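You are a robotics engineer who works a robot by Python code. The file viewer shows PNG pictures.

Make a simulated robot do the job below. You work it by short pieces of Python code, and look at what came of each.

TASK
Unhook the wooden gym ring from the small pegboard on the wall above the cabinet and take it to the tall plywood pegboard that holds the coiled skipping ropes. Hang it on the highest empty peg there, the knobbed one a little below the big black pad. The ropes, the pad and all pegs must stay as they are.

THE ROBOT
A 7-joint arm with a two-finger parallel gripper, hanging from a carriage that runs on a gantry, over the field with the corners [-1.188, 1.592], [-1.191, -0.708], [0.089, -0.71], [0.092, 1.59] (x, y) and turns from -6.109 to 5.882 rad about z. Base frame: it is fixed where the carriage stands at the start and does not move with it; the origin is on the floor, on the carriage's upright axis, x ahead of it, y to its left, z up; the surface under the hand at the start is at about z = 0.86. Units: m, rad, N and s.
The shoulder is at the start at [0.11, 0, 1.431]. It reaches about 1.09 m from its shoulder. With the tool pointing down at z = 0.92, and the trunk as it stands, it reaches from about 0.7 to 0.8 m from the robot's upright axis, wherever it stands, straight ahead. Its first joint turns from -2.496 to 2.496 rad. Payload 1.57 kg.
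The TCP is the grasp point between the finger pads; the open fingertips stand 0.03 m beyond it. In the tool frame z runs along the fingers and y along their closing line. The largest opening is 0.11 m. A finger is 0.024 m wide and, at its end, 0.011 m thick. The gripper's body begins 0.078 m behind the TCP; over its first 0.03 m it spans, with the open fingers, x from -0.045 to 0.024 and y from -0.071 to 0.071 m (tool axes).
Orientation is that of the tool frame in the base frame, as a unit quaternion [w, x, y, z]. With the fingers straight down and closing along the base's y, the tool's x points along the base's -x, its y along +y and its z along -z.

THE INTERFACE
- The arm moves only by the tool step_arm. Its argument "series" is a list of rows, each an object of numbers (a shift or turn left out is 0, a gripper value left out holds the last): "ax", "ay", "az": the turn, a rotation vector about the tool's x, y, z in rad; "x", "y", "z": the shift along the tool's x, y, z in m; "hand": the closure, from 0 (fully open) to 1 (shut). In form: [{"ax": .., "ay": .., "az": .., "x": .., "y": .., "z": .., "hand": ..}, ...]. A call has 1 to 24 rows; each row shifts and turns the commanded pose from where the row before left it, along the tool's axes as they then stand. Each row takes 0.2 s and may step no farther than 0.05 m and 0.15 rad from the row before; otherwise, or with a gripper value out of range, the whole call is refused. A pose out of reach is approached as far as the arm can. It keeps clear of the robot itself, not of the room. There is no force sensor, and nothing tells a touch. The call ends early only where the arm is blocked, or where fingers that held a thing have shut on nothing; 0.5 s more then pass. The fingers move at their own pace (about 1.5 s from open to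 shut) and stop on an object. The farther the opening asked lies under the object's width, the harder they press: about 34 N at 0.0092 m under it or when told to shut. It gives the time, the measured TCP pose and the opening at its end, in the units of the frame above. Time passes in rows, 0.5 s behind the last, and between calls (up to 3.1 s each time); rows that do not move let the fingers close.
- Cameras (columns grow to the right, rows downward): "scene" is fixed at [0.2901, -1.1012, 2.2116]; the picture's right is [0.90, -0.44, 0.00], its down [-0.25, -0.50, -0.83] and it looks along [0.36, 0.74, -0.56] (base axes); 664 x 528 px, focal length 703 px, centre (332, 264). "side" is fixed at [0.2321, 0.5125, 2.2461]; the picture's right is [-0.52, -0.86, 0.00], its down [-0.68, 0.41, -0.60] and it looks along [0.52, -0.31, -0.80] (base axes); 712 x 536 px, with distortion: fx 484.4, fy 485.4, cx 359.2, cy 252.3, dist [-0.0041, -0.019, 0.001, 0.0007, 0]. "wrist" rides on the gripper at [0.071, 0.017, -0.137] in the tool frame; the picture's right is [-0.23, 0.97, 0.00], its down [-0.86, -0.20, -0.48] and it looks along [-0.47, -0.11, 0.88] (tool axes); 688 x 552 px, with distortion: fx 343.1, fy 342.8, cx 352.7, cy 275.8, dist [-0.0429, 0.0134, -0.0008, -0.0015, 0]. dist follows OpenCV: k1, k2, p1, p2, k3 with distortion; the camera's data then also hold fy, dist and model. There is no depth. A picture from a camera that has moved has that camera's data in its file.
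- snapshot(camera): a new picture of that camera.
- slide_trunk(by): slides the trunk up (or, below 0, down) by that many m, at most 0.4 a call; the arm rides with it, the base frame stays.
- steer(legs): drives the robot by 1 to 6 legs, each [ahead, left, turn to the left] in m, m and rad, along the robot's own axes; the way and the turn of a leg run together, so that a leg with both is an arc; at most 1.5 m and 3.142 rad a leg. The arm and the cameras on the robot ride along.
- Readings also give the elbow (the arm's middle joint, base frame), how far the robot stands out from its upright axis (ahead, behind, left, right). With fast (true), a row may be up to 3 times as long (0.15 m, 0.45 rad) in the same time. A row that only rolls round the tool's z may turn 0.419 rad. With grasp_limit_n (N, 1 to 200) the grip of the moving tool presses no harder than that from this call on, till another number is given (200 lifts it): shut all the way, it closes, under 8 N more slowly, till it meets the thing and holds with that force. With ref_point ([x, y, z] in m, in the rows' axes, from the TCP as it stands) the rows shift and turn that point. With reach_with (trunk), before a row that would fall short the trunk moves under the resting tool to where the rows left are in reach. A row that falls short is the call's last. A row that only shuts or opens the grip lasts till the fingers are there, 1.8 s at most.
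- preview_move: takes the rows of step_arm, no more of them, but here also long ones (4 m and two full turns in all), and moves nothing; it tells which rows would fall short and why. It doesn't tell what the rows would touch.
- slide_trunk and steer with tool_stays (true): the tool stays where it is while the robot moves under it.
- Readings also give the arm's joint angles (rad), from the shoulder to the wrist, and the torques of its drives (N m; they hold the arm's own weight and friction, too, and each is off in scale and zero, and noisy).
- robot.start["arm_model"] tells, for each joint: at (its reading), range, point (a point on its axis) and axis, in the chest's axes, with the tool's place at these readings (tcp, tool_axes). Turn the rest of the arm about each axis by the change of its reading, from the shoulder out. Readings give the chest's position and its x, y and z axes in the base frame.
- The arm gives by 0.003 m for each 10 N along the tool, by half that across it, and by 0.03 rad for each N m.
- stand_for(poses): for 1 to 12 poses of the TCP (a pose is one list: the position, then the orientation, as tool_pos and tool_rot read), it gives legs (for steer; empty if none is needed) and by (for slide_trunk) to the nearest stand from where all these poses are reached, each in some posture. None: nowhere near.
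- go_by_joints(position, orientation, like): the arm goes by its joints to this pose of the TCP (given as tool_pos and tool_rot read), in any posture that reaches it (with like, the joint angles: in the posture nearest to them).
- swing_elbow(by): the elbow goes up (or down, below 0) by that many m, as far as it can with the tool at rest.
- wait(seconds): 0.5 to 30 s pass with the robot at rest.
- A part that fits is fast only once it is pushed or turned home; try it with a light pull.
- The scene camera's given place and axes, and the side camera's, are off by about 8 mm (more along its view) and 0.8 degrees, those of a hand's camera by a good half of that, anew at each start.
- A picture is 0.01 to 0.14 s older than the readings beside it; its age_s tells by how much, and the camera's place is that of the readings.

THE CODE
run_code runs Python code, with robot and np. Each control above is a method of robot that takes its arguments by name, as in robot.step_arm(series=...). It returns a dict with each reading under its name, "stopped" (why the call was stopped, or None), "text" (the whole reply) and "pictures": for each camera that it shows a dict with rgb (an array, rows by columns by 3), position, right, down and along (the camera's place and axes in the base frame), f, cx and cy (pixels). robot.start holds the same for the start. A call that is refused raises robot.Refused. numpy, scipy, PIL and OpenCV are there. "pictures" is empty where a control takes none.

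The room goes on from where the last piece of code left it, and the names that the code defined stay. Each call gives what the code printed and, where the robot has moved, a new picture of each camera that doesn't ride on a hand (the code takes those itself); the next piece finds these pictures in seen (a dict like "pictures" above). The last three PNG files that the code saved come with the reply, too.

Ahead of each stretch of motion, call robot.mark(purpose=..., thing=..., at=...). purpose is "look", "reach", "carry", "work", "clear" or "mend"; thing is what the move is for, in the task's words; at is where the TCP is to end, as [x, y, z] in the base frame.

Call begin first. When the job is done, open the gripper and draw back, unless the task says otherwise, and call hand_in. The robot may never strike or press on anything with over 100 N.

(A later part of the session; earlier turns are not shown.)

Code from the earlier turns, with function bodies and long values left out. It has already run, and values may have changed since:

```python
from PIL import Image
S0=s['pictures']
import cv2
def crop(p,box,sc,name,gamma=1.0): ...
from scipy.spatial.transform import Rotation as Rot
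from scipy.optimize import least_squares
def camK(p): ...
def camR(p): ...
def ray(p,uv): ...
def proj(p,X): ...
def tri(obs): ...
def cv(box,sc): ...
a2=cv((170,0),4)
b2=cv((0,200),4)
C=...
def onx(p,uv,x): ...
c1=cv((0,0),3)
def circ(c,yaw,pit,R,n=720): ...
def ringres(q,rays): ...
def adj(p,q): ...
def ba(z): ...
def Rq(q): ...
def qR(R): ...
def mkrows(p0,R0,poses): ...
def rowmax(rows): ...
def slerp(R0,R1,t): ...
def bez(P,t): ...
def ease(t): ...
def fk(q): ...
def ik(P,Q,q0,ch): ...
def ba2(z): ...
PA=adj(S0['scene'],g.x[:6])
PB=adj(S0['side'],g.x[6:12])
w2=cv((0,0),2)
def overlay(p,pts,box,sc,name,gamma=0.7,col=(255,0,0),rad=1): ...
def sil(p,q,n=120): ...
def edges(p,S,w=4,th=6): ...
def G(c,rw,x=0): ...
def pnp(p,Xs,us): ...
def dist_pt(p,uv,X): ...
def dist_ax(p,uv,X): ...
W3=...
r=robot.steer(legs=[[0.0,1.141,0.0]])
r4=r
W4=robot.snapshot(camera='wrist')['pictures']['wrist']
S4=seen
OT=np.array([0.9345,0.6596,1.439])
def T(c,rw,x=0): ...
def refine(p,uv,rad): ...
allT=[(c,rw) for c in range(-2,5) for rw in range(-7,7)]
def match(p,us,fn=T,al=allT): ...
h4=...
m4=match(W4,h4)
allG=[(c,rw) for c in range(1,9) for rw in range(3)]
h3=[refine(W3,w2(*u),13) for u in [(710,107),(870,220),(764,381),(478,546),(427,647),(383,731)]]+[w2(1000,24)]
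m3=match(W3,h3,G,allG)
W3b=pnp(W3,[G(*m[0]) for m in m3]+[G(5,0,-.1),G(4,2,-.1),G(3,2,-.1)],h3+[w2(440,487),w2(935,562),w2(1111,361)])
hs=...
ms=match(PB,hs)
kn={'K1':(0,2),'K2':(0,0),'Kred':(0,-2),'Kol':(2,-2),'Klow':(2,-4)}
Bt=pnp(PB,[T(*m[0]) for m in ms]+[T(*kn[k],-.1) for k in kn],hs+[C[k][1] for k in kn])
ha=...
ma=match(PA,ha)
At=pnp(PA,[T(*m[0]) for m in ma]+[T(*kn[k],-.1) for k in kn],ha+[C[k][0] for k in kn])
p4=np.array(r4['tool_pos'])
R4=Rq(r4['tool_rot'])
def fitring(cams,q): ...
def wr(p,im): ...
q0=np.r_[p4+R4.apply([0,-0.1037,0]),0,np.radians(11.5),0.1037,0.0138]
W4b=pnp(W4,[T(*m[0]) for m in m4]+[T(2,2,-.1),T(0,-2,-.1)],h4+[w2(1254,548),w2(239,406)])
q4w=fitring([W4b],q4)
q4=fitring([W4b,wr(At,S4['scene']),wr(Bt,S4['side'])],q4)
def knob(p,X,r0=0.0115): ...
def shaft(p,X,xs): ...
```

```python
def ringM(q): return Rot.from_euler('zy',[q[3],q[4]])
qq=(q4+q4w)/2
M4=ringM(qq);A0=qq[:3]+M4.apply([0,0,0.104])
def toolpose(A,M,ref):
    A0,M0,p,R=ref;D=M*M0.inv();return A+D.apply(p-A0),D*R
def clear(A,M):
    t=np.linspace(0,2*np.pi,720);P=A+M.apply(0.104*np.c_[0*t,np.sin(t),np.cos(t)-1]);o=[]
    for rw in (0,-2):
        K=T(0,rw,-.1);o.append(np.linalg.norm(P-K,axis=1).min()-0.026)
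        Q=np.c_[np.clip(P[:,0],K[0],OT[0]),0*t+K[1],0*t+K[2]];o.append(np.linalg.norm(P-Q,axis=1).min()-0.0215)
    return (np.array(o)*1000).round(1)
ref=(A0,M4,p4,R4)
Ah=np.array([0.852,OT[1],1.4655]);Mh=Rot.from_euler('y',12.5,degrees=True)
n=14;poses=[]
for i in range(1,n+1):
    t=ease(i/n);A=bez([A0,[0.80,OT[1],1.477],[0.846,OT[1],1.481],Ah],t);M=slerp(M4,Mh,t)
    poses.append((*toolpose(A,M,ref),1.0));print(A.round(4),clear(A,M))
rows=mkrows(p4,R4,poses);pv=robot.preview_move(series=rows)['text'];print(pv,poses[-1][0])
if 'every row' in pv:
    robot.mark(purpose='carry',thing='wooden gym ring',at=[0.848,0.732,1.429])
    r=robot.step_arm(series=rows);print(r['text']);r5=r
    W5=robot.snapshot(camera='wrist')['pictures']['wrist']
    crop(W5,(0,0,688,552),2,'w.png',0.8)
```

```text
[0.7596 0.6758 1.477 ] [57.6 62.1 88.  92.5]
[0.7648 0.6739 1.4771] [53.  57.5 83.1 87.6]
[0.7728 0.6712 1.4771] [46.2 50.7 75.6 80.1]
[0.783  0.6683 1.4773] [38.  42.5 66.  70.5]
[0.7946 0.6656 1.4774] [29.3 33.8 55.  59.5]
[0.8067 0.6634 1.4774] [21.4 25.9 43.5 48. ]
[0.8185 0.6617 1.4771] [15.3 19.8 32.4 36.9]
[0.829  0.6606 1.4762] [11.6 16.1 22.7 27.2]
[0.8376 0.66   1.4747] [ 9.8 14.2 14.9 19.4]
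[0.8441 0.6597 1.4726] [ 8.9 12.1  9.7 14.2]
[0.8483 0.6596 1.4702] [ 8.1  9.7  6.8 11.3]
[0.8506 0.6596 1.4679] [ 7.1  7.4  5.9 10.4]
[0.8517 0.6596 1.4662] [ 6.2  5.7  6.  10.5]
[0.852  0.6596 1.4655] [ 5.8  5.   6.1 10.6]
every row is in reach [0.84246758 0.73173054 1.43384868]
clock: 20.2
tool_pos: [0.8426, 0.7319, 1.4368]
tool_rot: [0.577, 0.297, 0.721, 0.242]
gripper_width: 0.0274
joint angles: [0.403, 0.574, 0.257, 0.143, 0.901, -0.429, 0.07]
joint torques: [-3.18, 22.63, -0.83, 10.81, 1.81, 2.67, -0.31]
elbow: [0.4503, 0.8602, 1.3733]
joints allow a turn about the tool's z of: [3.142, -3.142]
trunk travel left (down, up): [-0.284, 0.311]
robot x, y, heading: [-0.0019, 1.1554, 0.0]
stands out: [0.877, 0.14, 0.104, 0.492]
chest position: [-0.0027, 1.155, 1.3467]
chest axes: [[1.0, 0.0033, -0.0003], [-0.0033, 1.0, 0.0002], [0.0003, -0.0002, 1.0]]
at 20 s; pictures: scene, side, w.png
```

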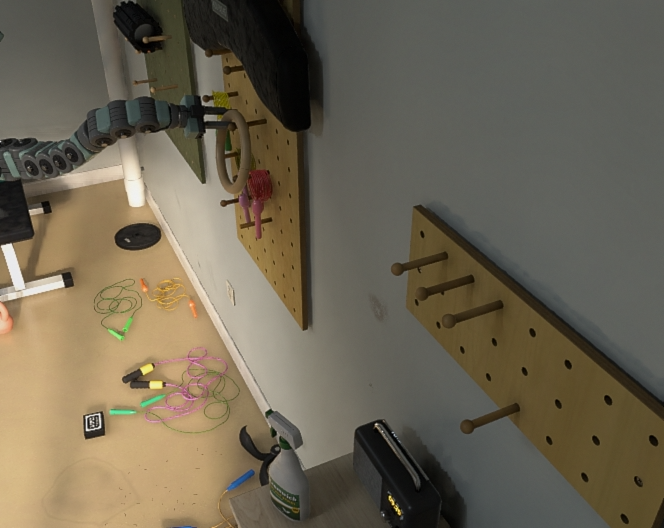

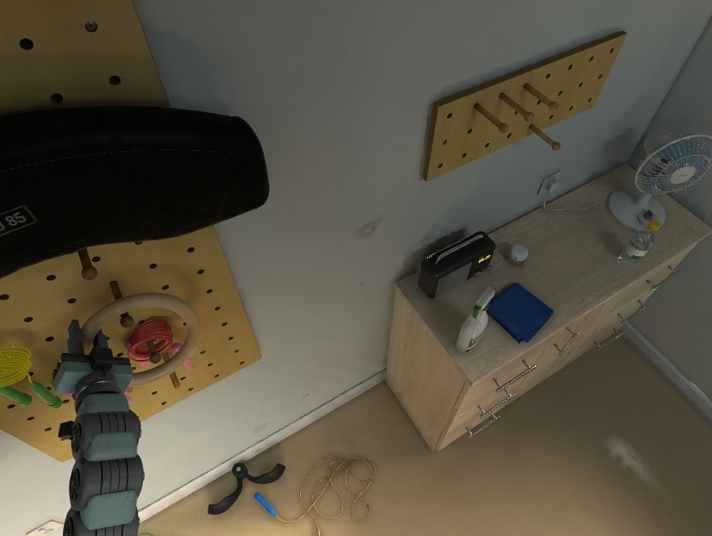

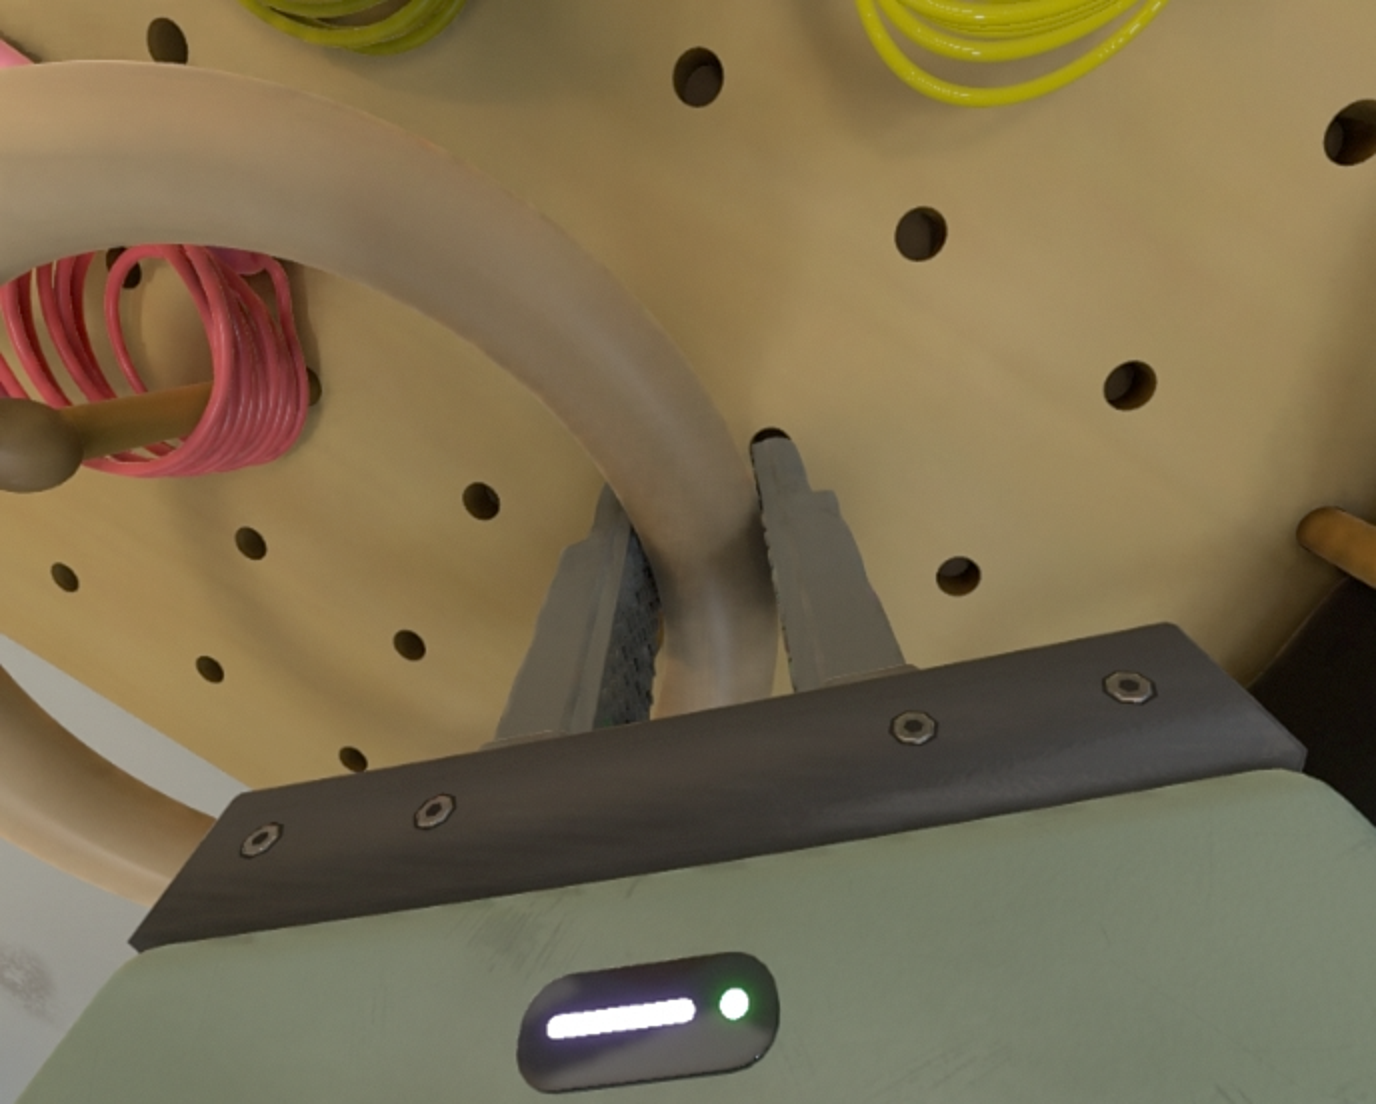

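```python
S5=seen;p5=np.array(r5['tool_pos']);R5=Rq(r5['tool_rot'])
h5=[refine(W5,w2(*u),18) for u in [(698,76),(921,234),(1130,385),(958,576),(481,500),(251,543),(65,577),(209,669),(409,645)]]
m5=match(W5,h5);print(m5)
W5b=pnp(W5,[T(*m[0]) for m in m5],h5)
print(knob(W5b,T(0,-2,-.1)))
q0=np.r_[Ah-Mh.apply([0,0,0.104])+[0,0,0.002],0,np.radians(12.5),0.1037,0.0138]
q5w=fitring([W5b],q0);q5=fitring([wr(At,S5['scene']),wr(Bt,S5['side'])],q0)
for q in(q5w,q5):
    M=ringM(q);A=q[:3]+M.apply([0,0,0.104]);print(A.round(4),clear(A,M))
D=R5*R4.inv();print(p5+D.apply(A0-p4),(D*M4).as_rotvec())
crop(S5['scene'],(180,90,300,220),8,'a.png',0.6)
crop(S5['side'],(50,260,230,420),6,'b.png',0.6)
```

```text
[((2, -1), np.float64(4.6)), ((2, 0), np.float64(4.8)), ((2, 1), np.float64(4.6)), ((1, 1), np.float64(4.6)), ((0, -1), np.float64(5.3)), ((-1, -2), np.float64(5.8)), ((-2, -3), np.float64(6.4)), ((-2, -2), np.float64(5.8)), ((-1, -1), np.float64(5.4))]
[ 0.0024  0.0018 -0.0036  0.0035 -0.0073  0.0014] 0.04768713821014061
(array([-0.0001, -0.0002,  0.0001]), np.float64(0.0117))
[ 0.8301  0.6599  1.364  -0.0029  0.2223  0.1037  0.0138] 0.00016721768975724947 [76]
[ 0.8297  0.6599  1.3638 -0.0016  0.2174  0.1037  0.0138] 0.0004862774173672955 [229, 166]
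[0.8531 0.6599 1.4655] [ 6.3  5.   5.9 10.4]
[0.8522 0.6599 1.4654] [ 5.7  4.9  5.9 10.4]
[0.85223353 0.65979502 1.46847895] [-0.0003646   0.21615459  0.00226331]
at 20 s; pictures: a.png, b.png
```

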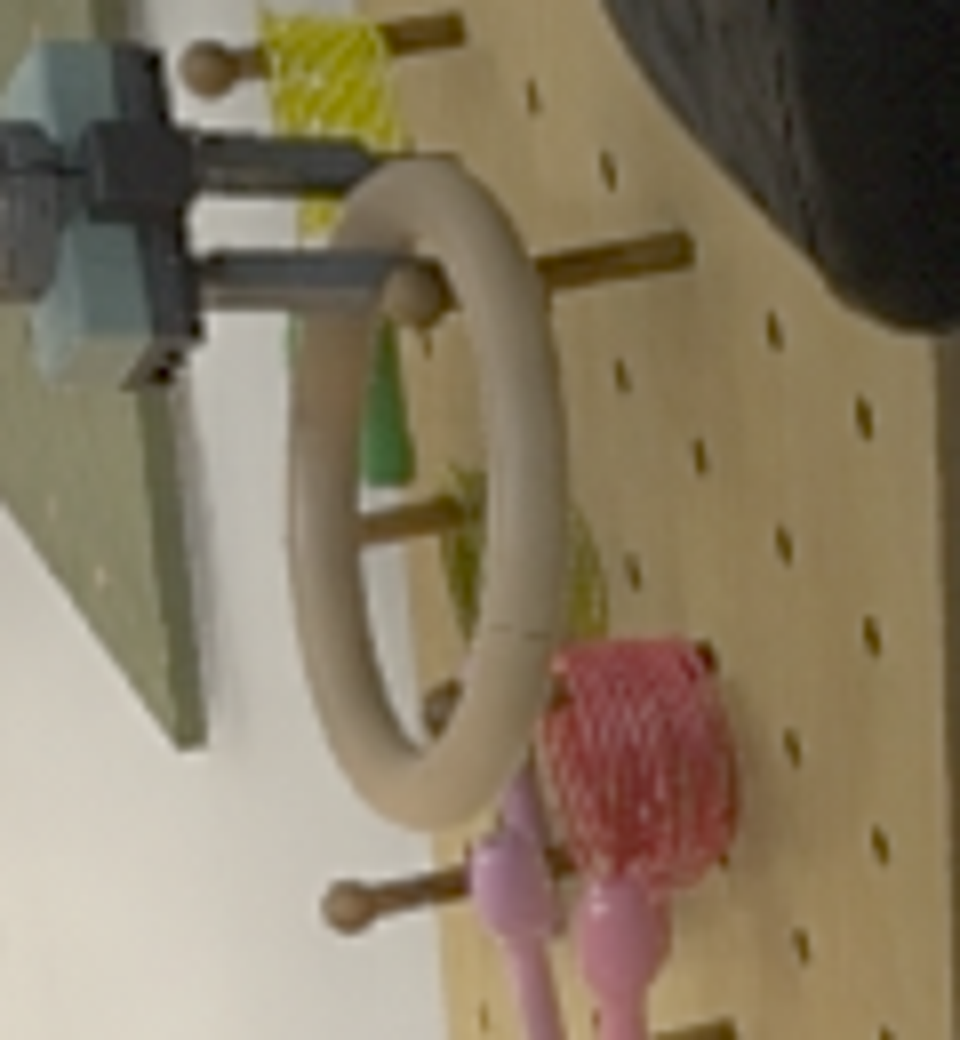

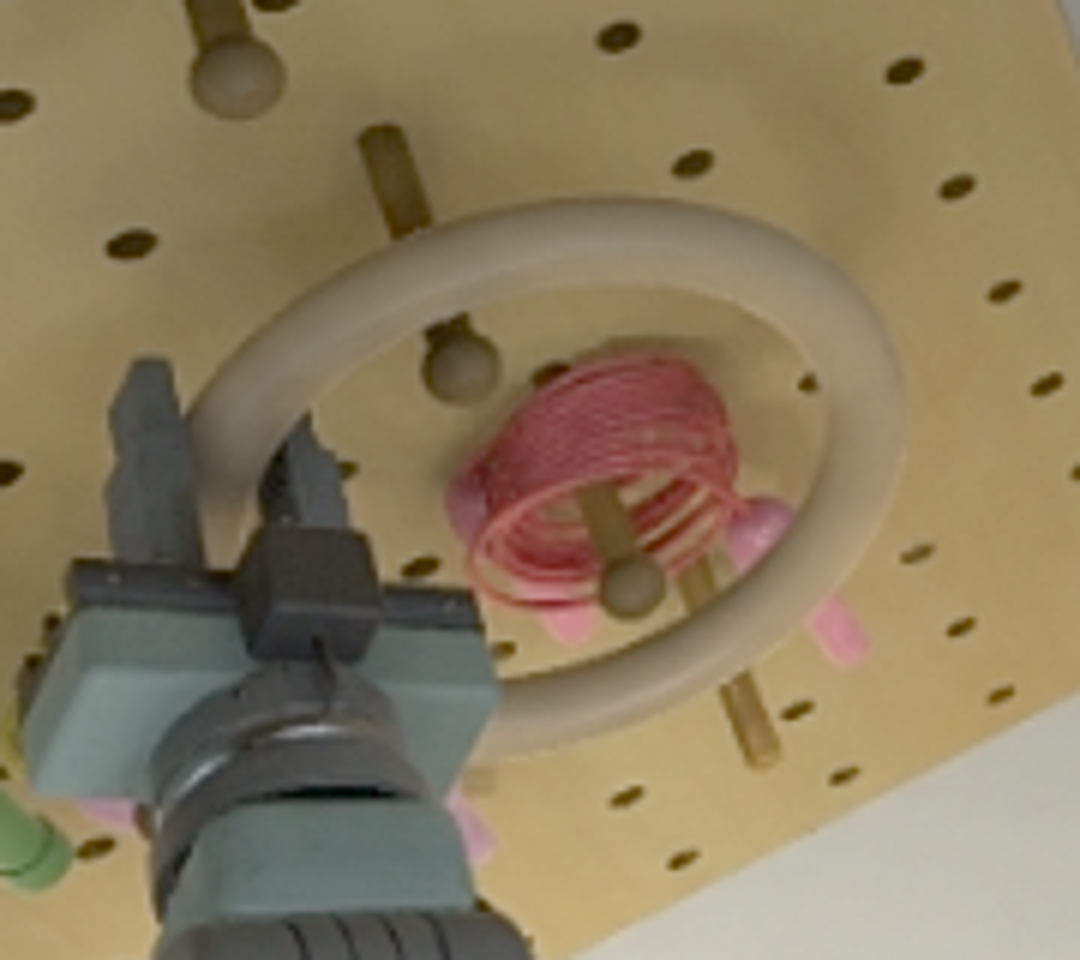

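```python
qq=(q5+q5w)/2;M5=ringM(qq);A5=qq[:3]+M5.apply([0,0,0.104]);ref=(A5,M5,p5,R5)
As=np.array([0.8502,OT[1],1.4596]);Ms=Rot.from_euler('y',0.3,degrees=True)
n=12;poses=[]
for i in range(1,n+1):
    t=i/n;A=A5+(As-A5)*ease(t/0.35);M=slerp(M5,Ms,ease(t))
    poses.append((*toolpose(A,M,ref),1.0));print(A.round(4),clear(A,M))
rows=mkrows(p5,R5,poses);pv=robot.preview_move(series=rows)['text'];print(pv,poses[-1][0])
if 'every row' in pv:
    robot.mark(purpose='carry',thing='wooden gym ring',at=[float(v) for v in poses[-1][0]])
    r=robot.step_arm(series=rows);print(r['text']);r6=r
    W6=robot.snapshot(camera='wrist')['pictures']['wrist']
    crop(W6,(0,0,688,552),2,'w.png',0.8)
```

```text
[0.8523 0.6598 1.4646] [ 5.2  4.1  6.  10.5]
[0.8515 0.6598 1.4627] [ 3.2  2.2  6.1 10.6]
[0.8507 0.6597 1.4608] [ 1.1  0.3  5.8 10.3]
[0.8502 0.6596 1.4596] [-0.1 -0.9  4.6  9.1]
[0.8502 0.6596 1.4596] [-0.1 -0.9  2.6  7.1]
[0.8502 0.6596 1.4596] [-0.1 -0.9  1.2  5.7]
[0.8502 0.6596 1.4596] [-0.1 -0.9  0.7  5.2]
[0.8502 0.6596 1.4596] [-0.1 -0.9  1.2  5.5]
[0.8502 0.6596 1.4596] [-0.1 -0.9  2.3  5.7]
[0.8502 0.6596 1.4596] [-0.1 -0.9  3.6  5.9]
[0.8502 0.6596 1.4596] [-0.1 -0.9  4.6  5.9]
[0.8502 0.6596 1.4596] [-0.1 -0.9  5.1  5.9]
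every row is in reach [0.84636181 0.7316085  1.42949575]
clock: 22.9
tool_pos: [0.8465, 0.7315, 1.429]
tool_rot: [0.654, 0.268, 0.655, 0.266]
gripper_width: 0.0274
joint angles: [0.456, 0.499, 0.239, 0.19, 1.145, -0.36, 0.024]
joint torques: [-4.0, 11.29, -2.67, 1.08, 1.17, -1.78, -0.04]
elbow: [0.4442, 0.8495, 1.3014]
joints allow a turn about the tool's z of: [3.491, -3.142]
trunk travel left (down, up): [-0.284, 0.311]
robot x, y, heading: [-0.0019, 1.1554, 0.0]
stands out: [0.876, 0.14, 0.103, 0.493]
chest position: [-0.0023, 1.1545, 1.3467]
chest axes: [[1.0, 0.0031, 0.0002], [-0.0031, 1.0, -0.0003], [-0.0002, 0.0003, 1.0]]
at 23 s; pictures: scene, side, w.png
```

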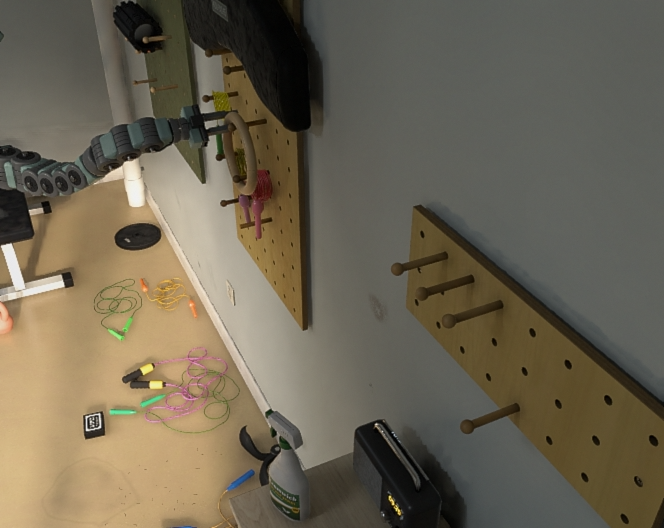

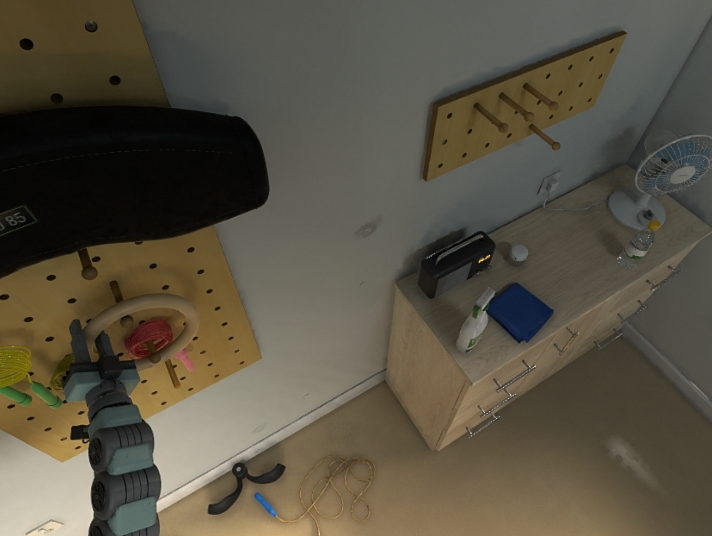

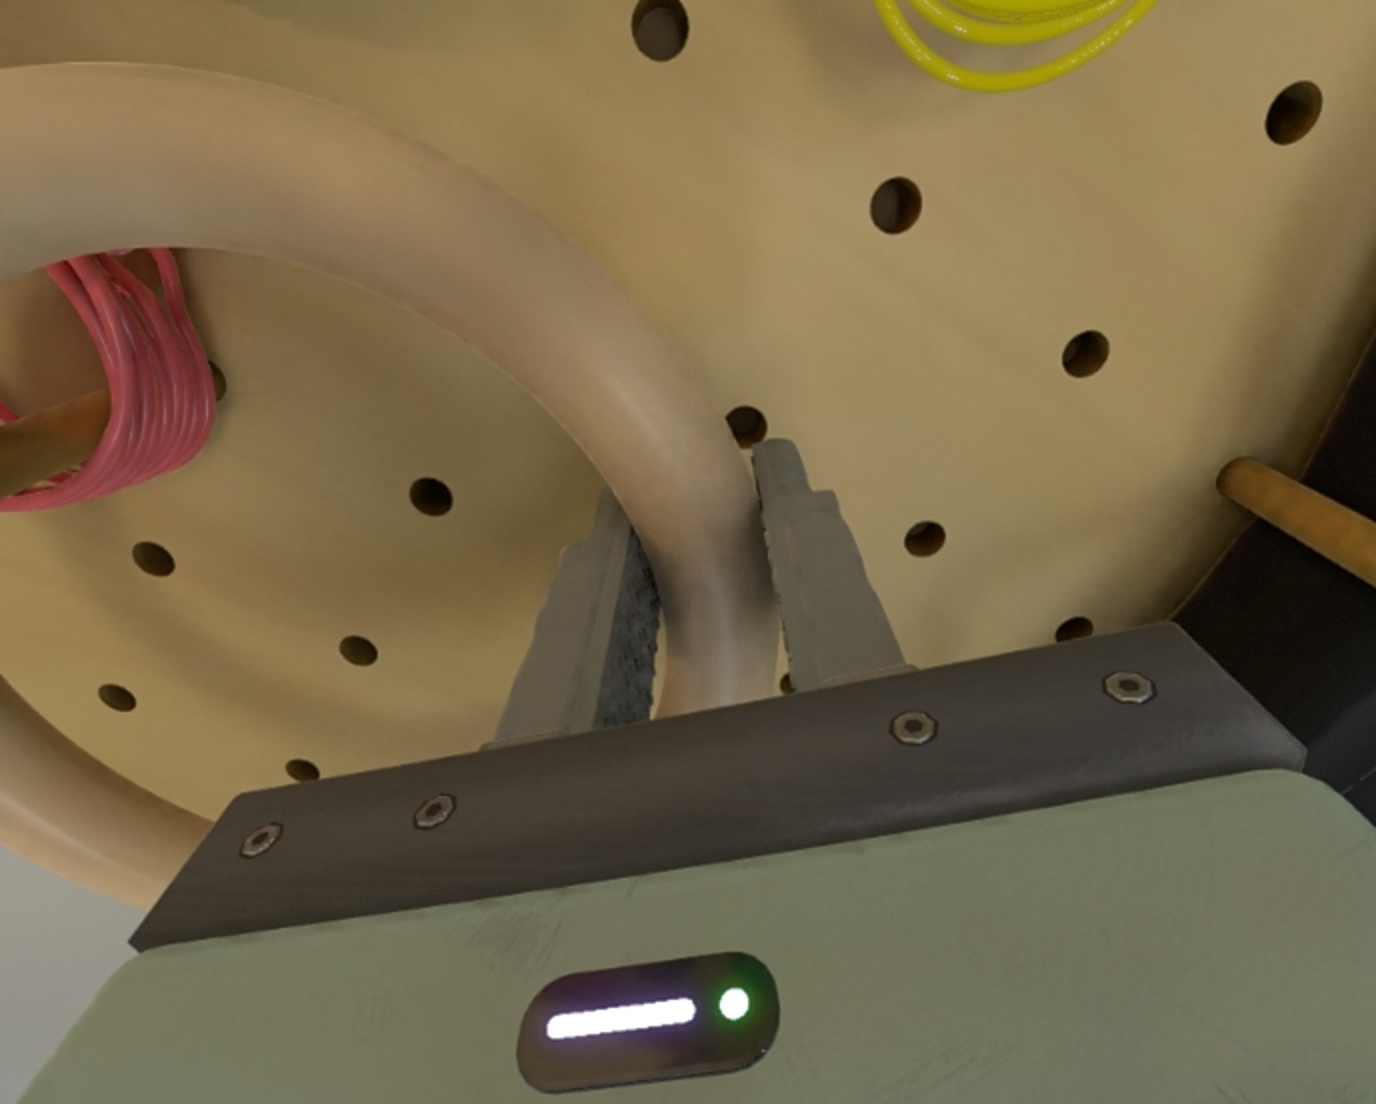

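```python
S6=seen;p6=np.array(r6['tool_pos']);R6=Rq(r6['tool_rot'])
h6=[refine(W6,w2(*u),18) for u in [(896,205),(1086,354),(925,538),(431,496),(153,559),(117,698),(358,650),(1293,113)]]
m6=match(W6,h6);W6b=pnp(W6,[T(*m[0]) for m in m6],h6)
q0=np.r_[As-[0,0,0.104],0,0.01,0.1037,0.0138]
q6w=fitring([W6b],q0);q6=fitring([wr(At,S6['scene']),wr(Bt,S6['side'])],q0)
for q in(q6w,q6):
    M=ringM(q);A=q[:3]+M.apply([0,0,0.104]);print(A.round(4),clear(A,M))
crop(S6['scene'],(180,90,300,220),8,'a.png',0.6)
crop(S6['side'],(50,260,230,420),6,'b.png',0.6)
```

```text
[ 0.0035  0.0009 -0.0033  0.0016 -0.009  -0.0001] 0.030427535394191393
[ 0.8481  0.6573  1.3567 -0.0021  0.0097  0.1037  0.0138] 9.734766778446858e-05 [76]
[ 0.8485  0.6569  1.3558 -0.0015  0.0062  0.1037  0.0138] 0.0006451139080369088 [212, 181]
[0.8491 0.6573 1.4607] [0.1 0.1 3.1 4.8]
[0.8491 0.6569 1.4598] [-0.6 -0.8  4.3  5.7]
at 23 s; pictures: a.png, b.png
```

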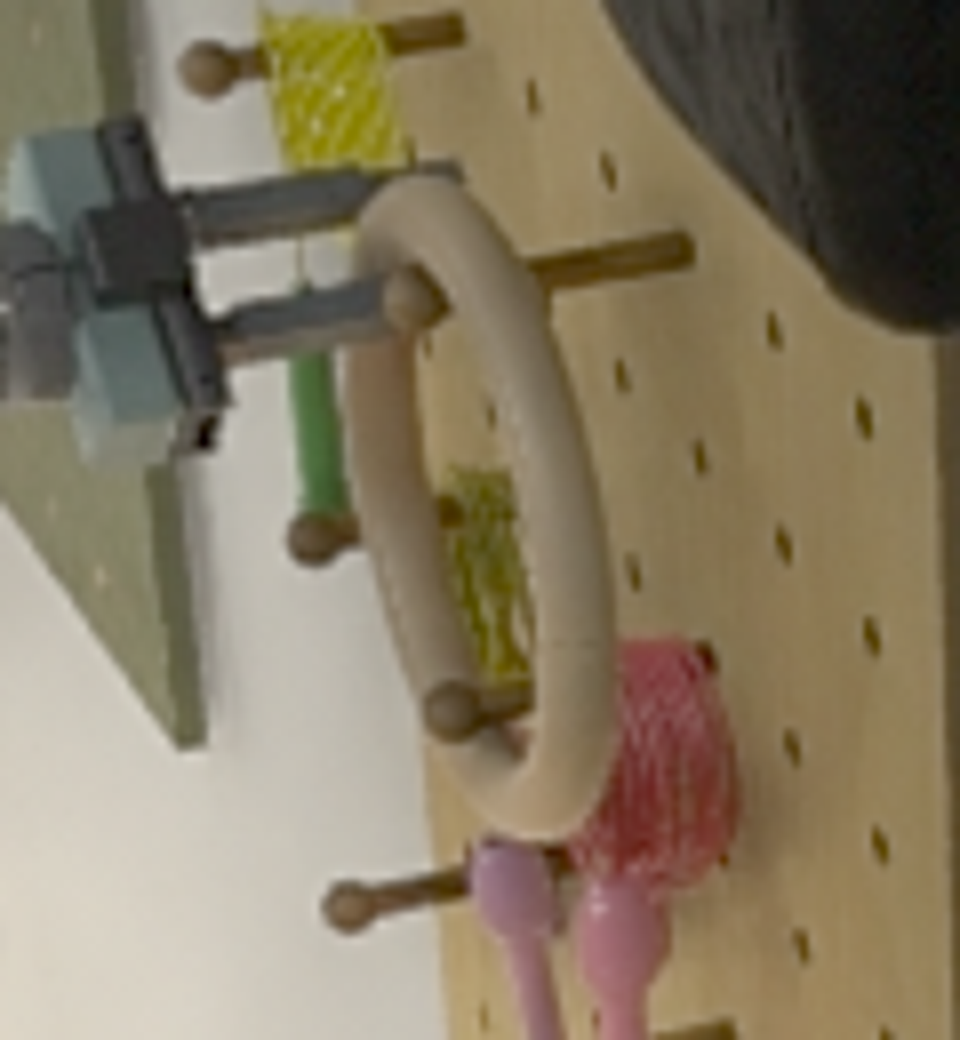

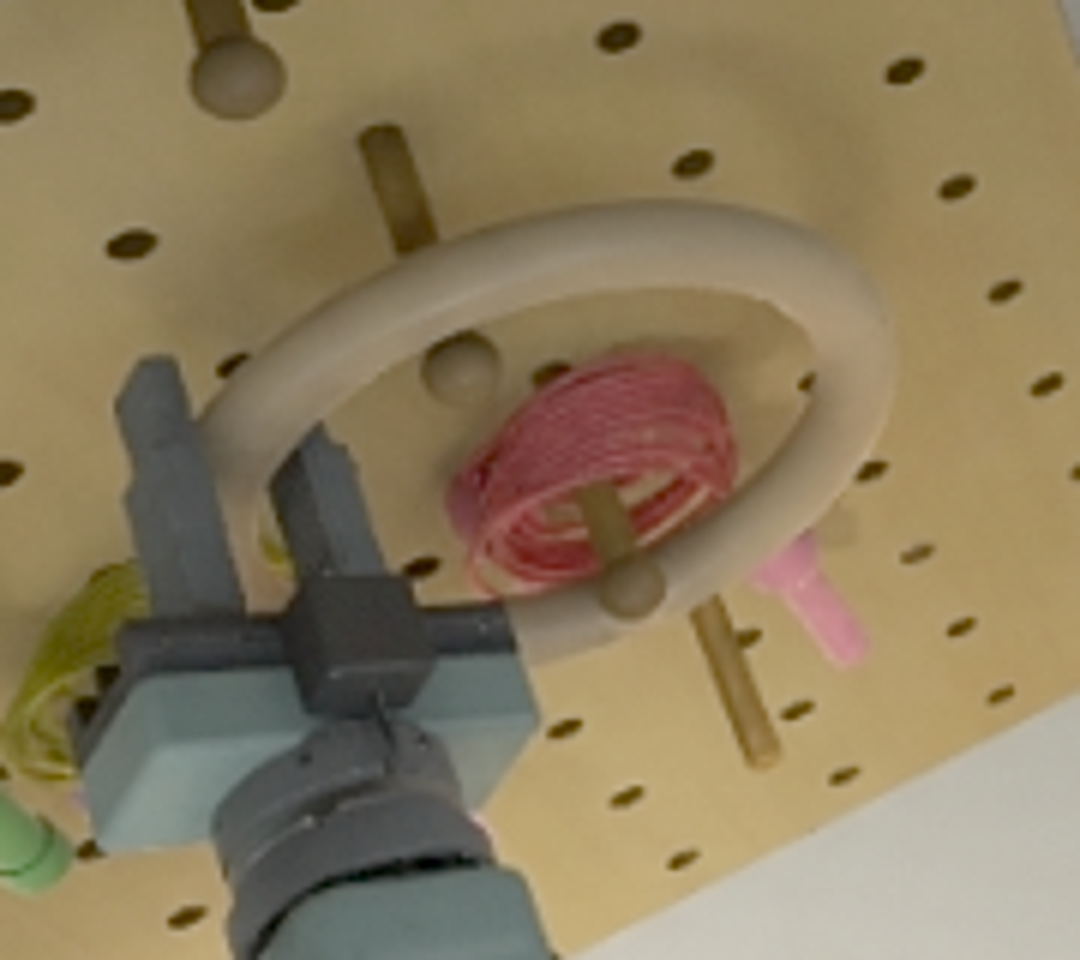

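```python
back=p6+[-0.13,0,0]
n=9;poses=[(p6+(back-p6)*ease(i/n),R6,0.5*(1-i/n)) for i in range(1,n+1)]
rows=[dict(hand=0.5)]+mkrows(p6,R6,poses);pv=robot.preview_move(series=rows)['text'];print(pv)
if 'every row' in pv:
    robot.mark(purpose='clear',thing='wooden gym ring',at=[float(v) for v in back])
    r=robot.step_arm(series=rows);print(r['text']);r7=r
    W7=robot.snapshot(camera='wrist')['pictures']['wrist']
    crop(W7,(0,0,688,552),2,'w.png',0.8)
```

```text
every row is in reach
clock: 25.9
tool_pos: [0.7152, 0.7308, 1.4276]
tool_rot: [0.651, 0.272, 0.656, 0.268]
gripper_width: 0.11
joint angles: [0.565, 0.408, 0.377, 0.333, 1.417, -0.414, 0.351]
joint torques: [-2.23, 14.33, 1.03, 3.77, 0.83, 0.96, -0.32]
elbow: [0.3362, 0.8109, 1.2584]
joints allow a turn about the tool's z of: [2.793, -3.316]
trunk travel left (down, up): [-0.284, 0.311]
robot x, y, heading: [-0.0019, 1.1554, 0.0]
stands out: [0.746, 0.14, 0.105, 0.487]
chest position: [-0.0025, 1.1548, 1.3467]
chest axes: [[1.0, 0.0033, -0.0001], [-0.0033, 1.0, 0.0], [0.0001, 0.0, 1.0]]
at 26 s; pictures: scene, side, w.png
```

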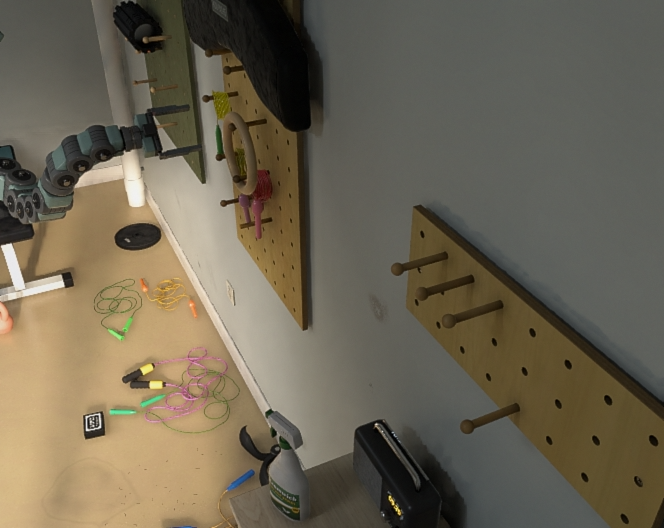

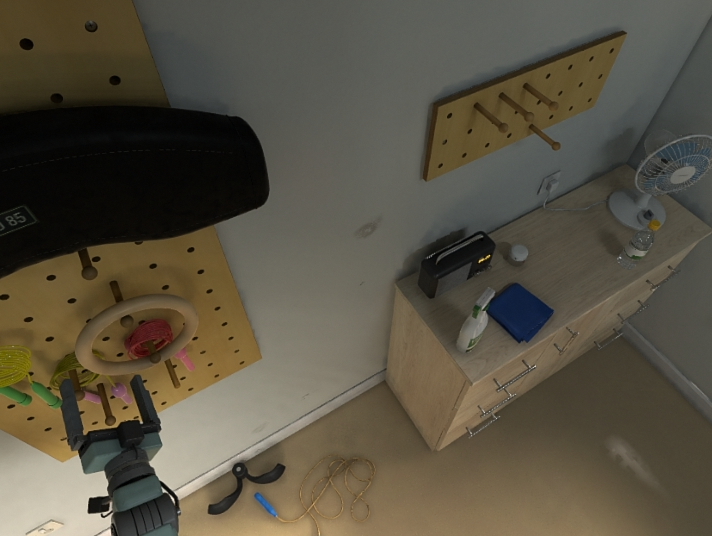

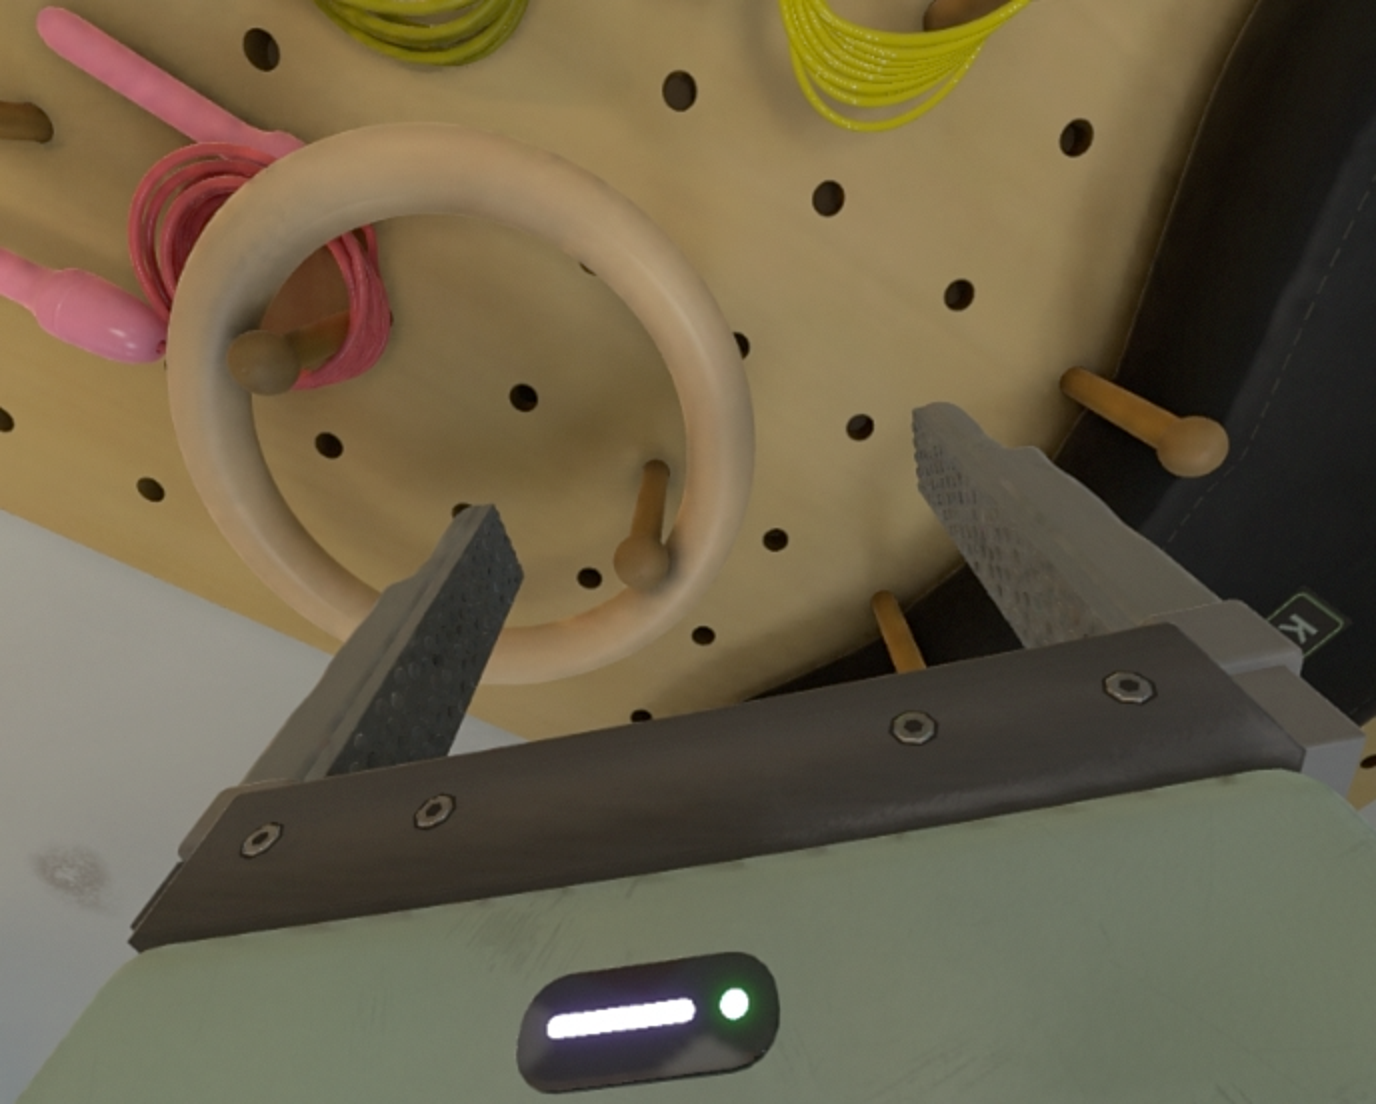

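```python
S7=seen
W8=robot.snapshot(camera='wrist')['pictures']['wrist']
for W in (W7,W8):
    hh=[refine(W,w2(*u),13) for u in [(680,90),(828,198),(959,295),(1076,137),(860,426),(775,539),(703,635),(523,397),(329,445),(150,490),(261,49)]]
    mm=match(W,hh);Wx=pnp(W,[T(*m[0]) for m in mm],hh);q=fitring([Wx],q6w)
    M=ringM(q);A=q[:3]+M.apply([0,0,0.104]);print(A.round(4),clear(A,M))
for c,nm in(('scene','a.png'),('side','b.png')):
    d=np.abs(cv2.GaussianBlur(S7[c]['rgb'].astype(float),(3,3),0)-cv2.GaussianBlur(S0[c]['rgb'].astype(float),(3,3),0))
    Image.fromarray(np.clip(d*4,0,255).astype(np.uint8)).save(nm)
```

```text
[ 0.0032  0.0014 -0.0033  0.0032 -0.0108 -0.    ] 0.058285753578563734
[ 0.8483  0.6596  1.3568 -0.002   0.0033  0.1037  0.0138] 0.00011904968284139582 [156]
[0.8487 0.6596 1.4608] [-0.   0.3  3.5  4.7]
[ 0.0032  0.0014 -0.0034  0.0032 -0.0109 -0.0001] 0.056689162030789525
[ 0.8483  0.6596  1.3567 -0.0026  0.0027  0.1037  0.0138] 0.00013997169256112219 [162]
[0.8486 0.6596 1.4607] [-0.1  0.2  3.5  4.8]
at 26 s; pictures: a.png, b.png
```

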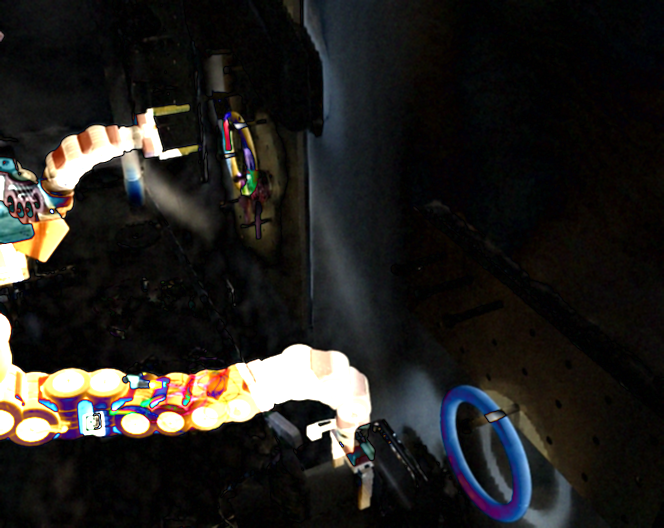

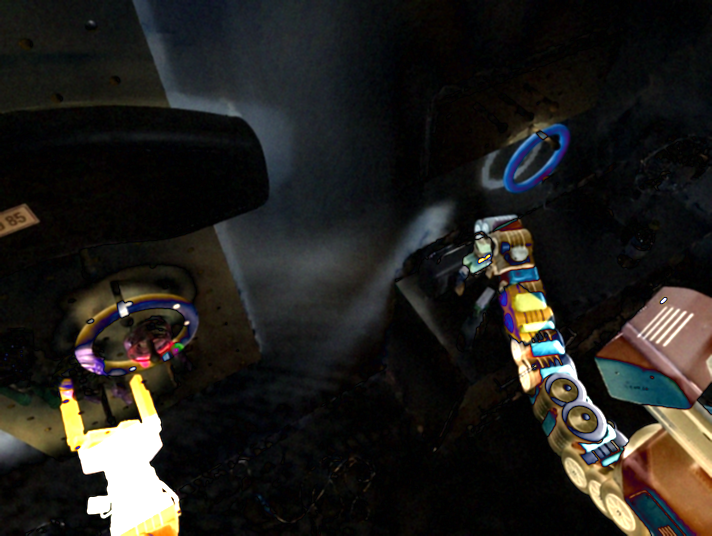

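```python
a=np.hstack([S0['side']['rgb'][290:400,105:215],S7['side']['rgb'][290:400,105:215]])
crop({'rgb':a},(0,0,220,110),6,'a.png',0.6)
```

```text
at 26 s; pictures: a.png
```

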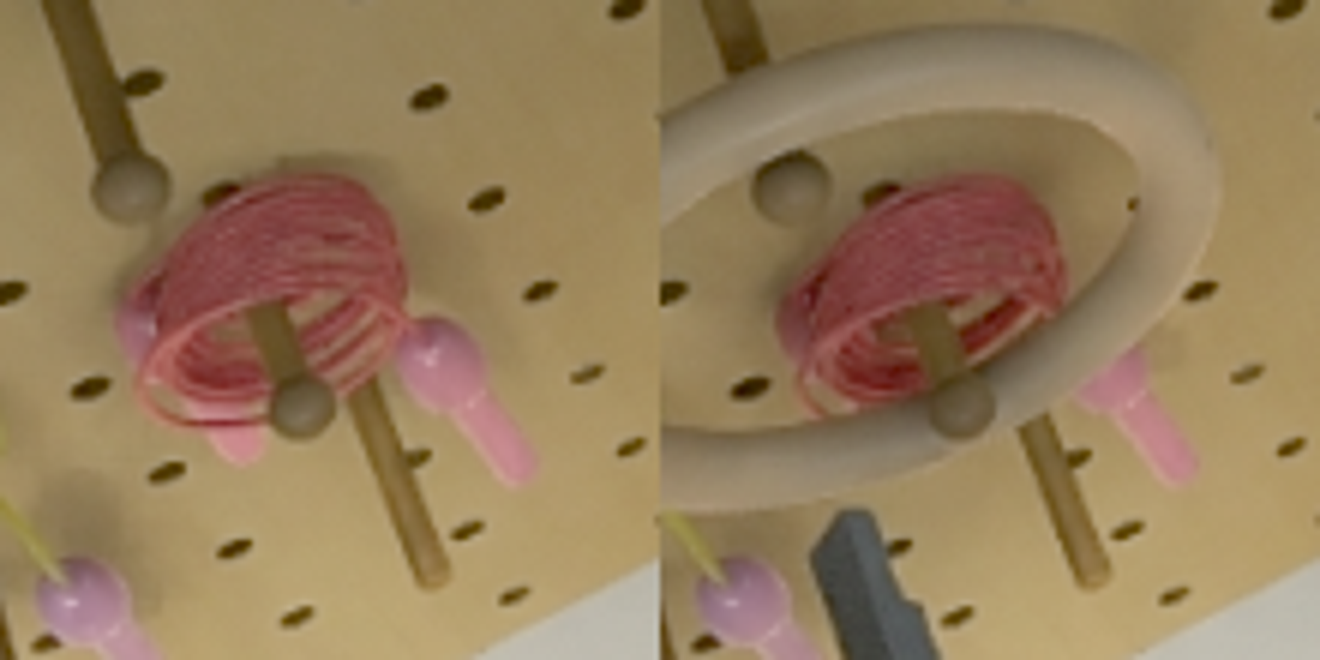

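Request:
hand_in()

```text
Handed in.
```

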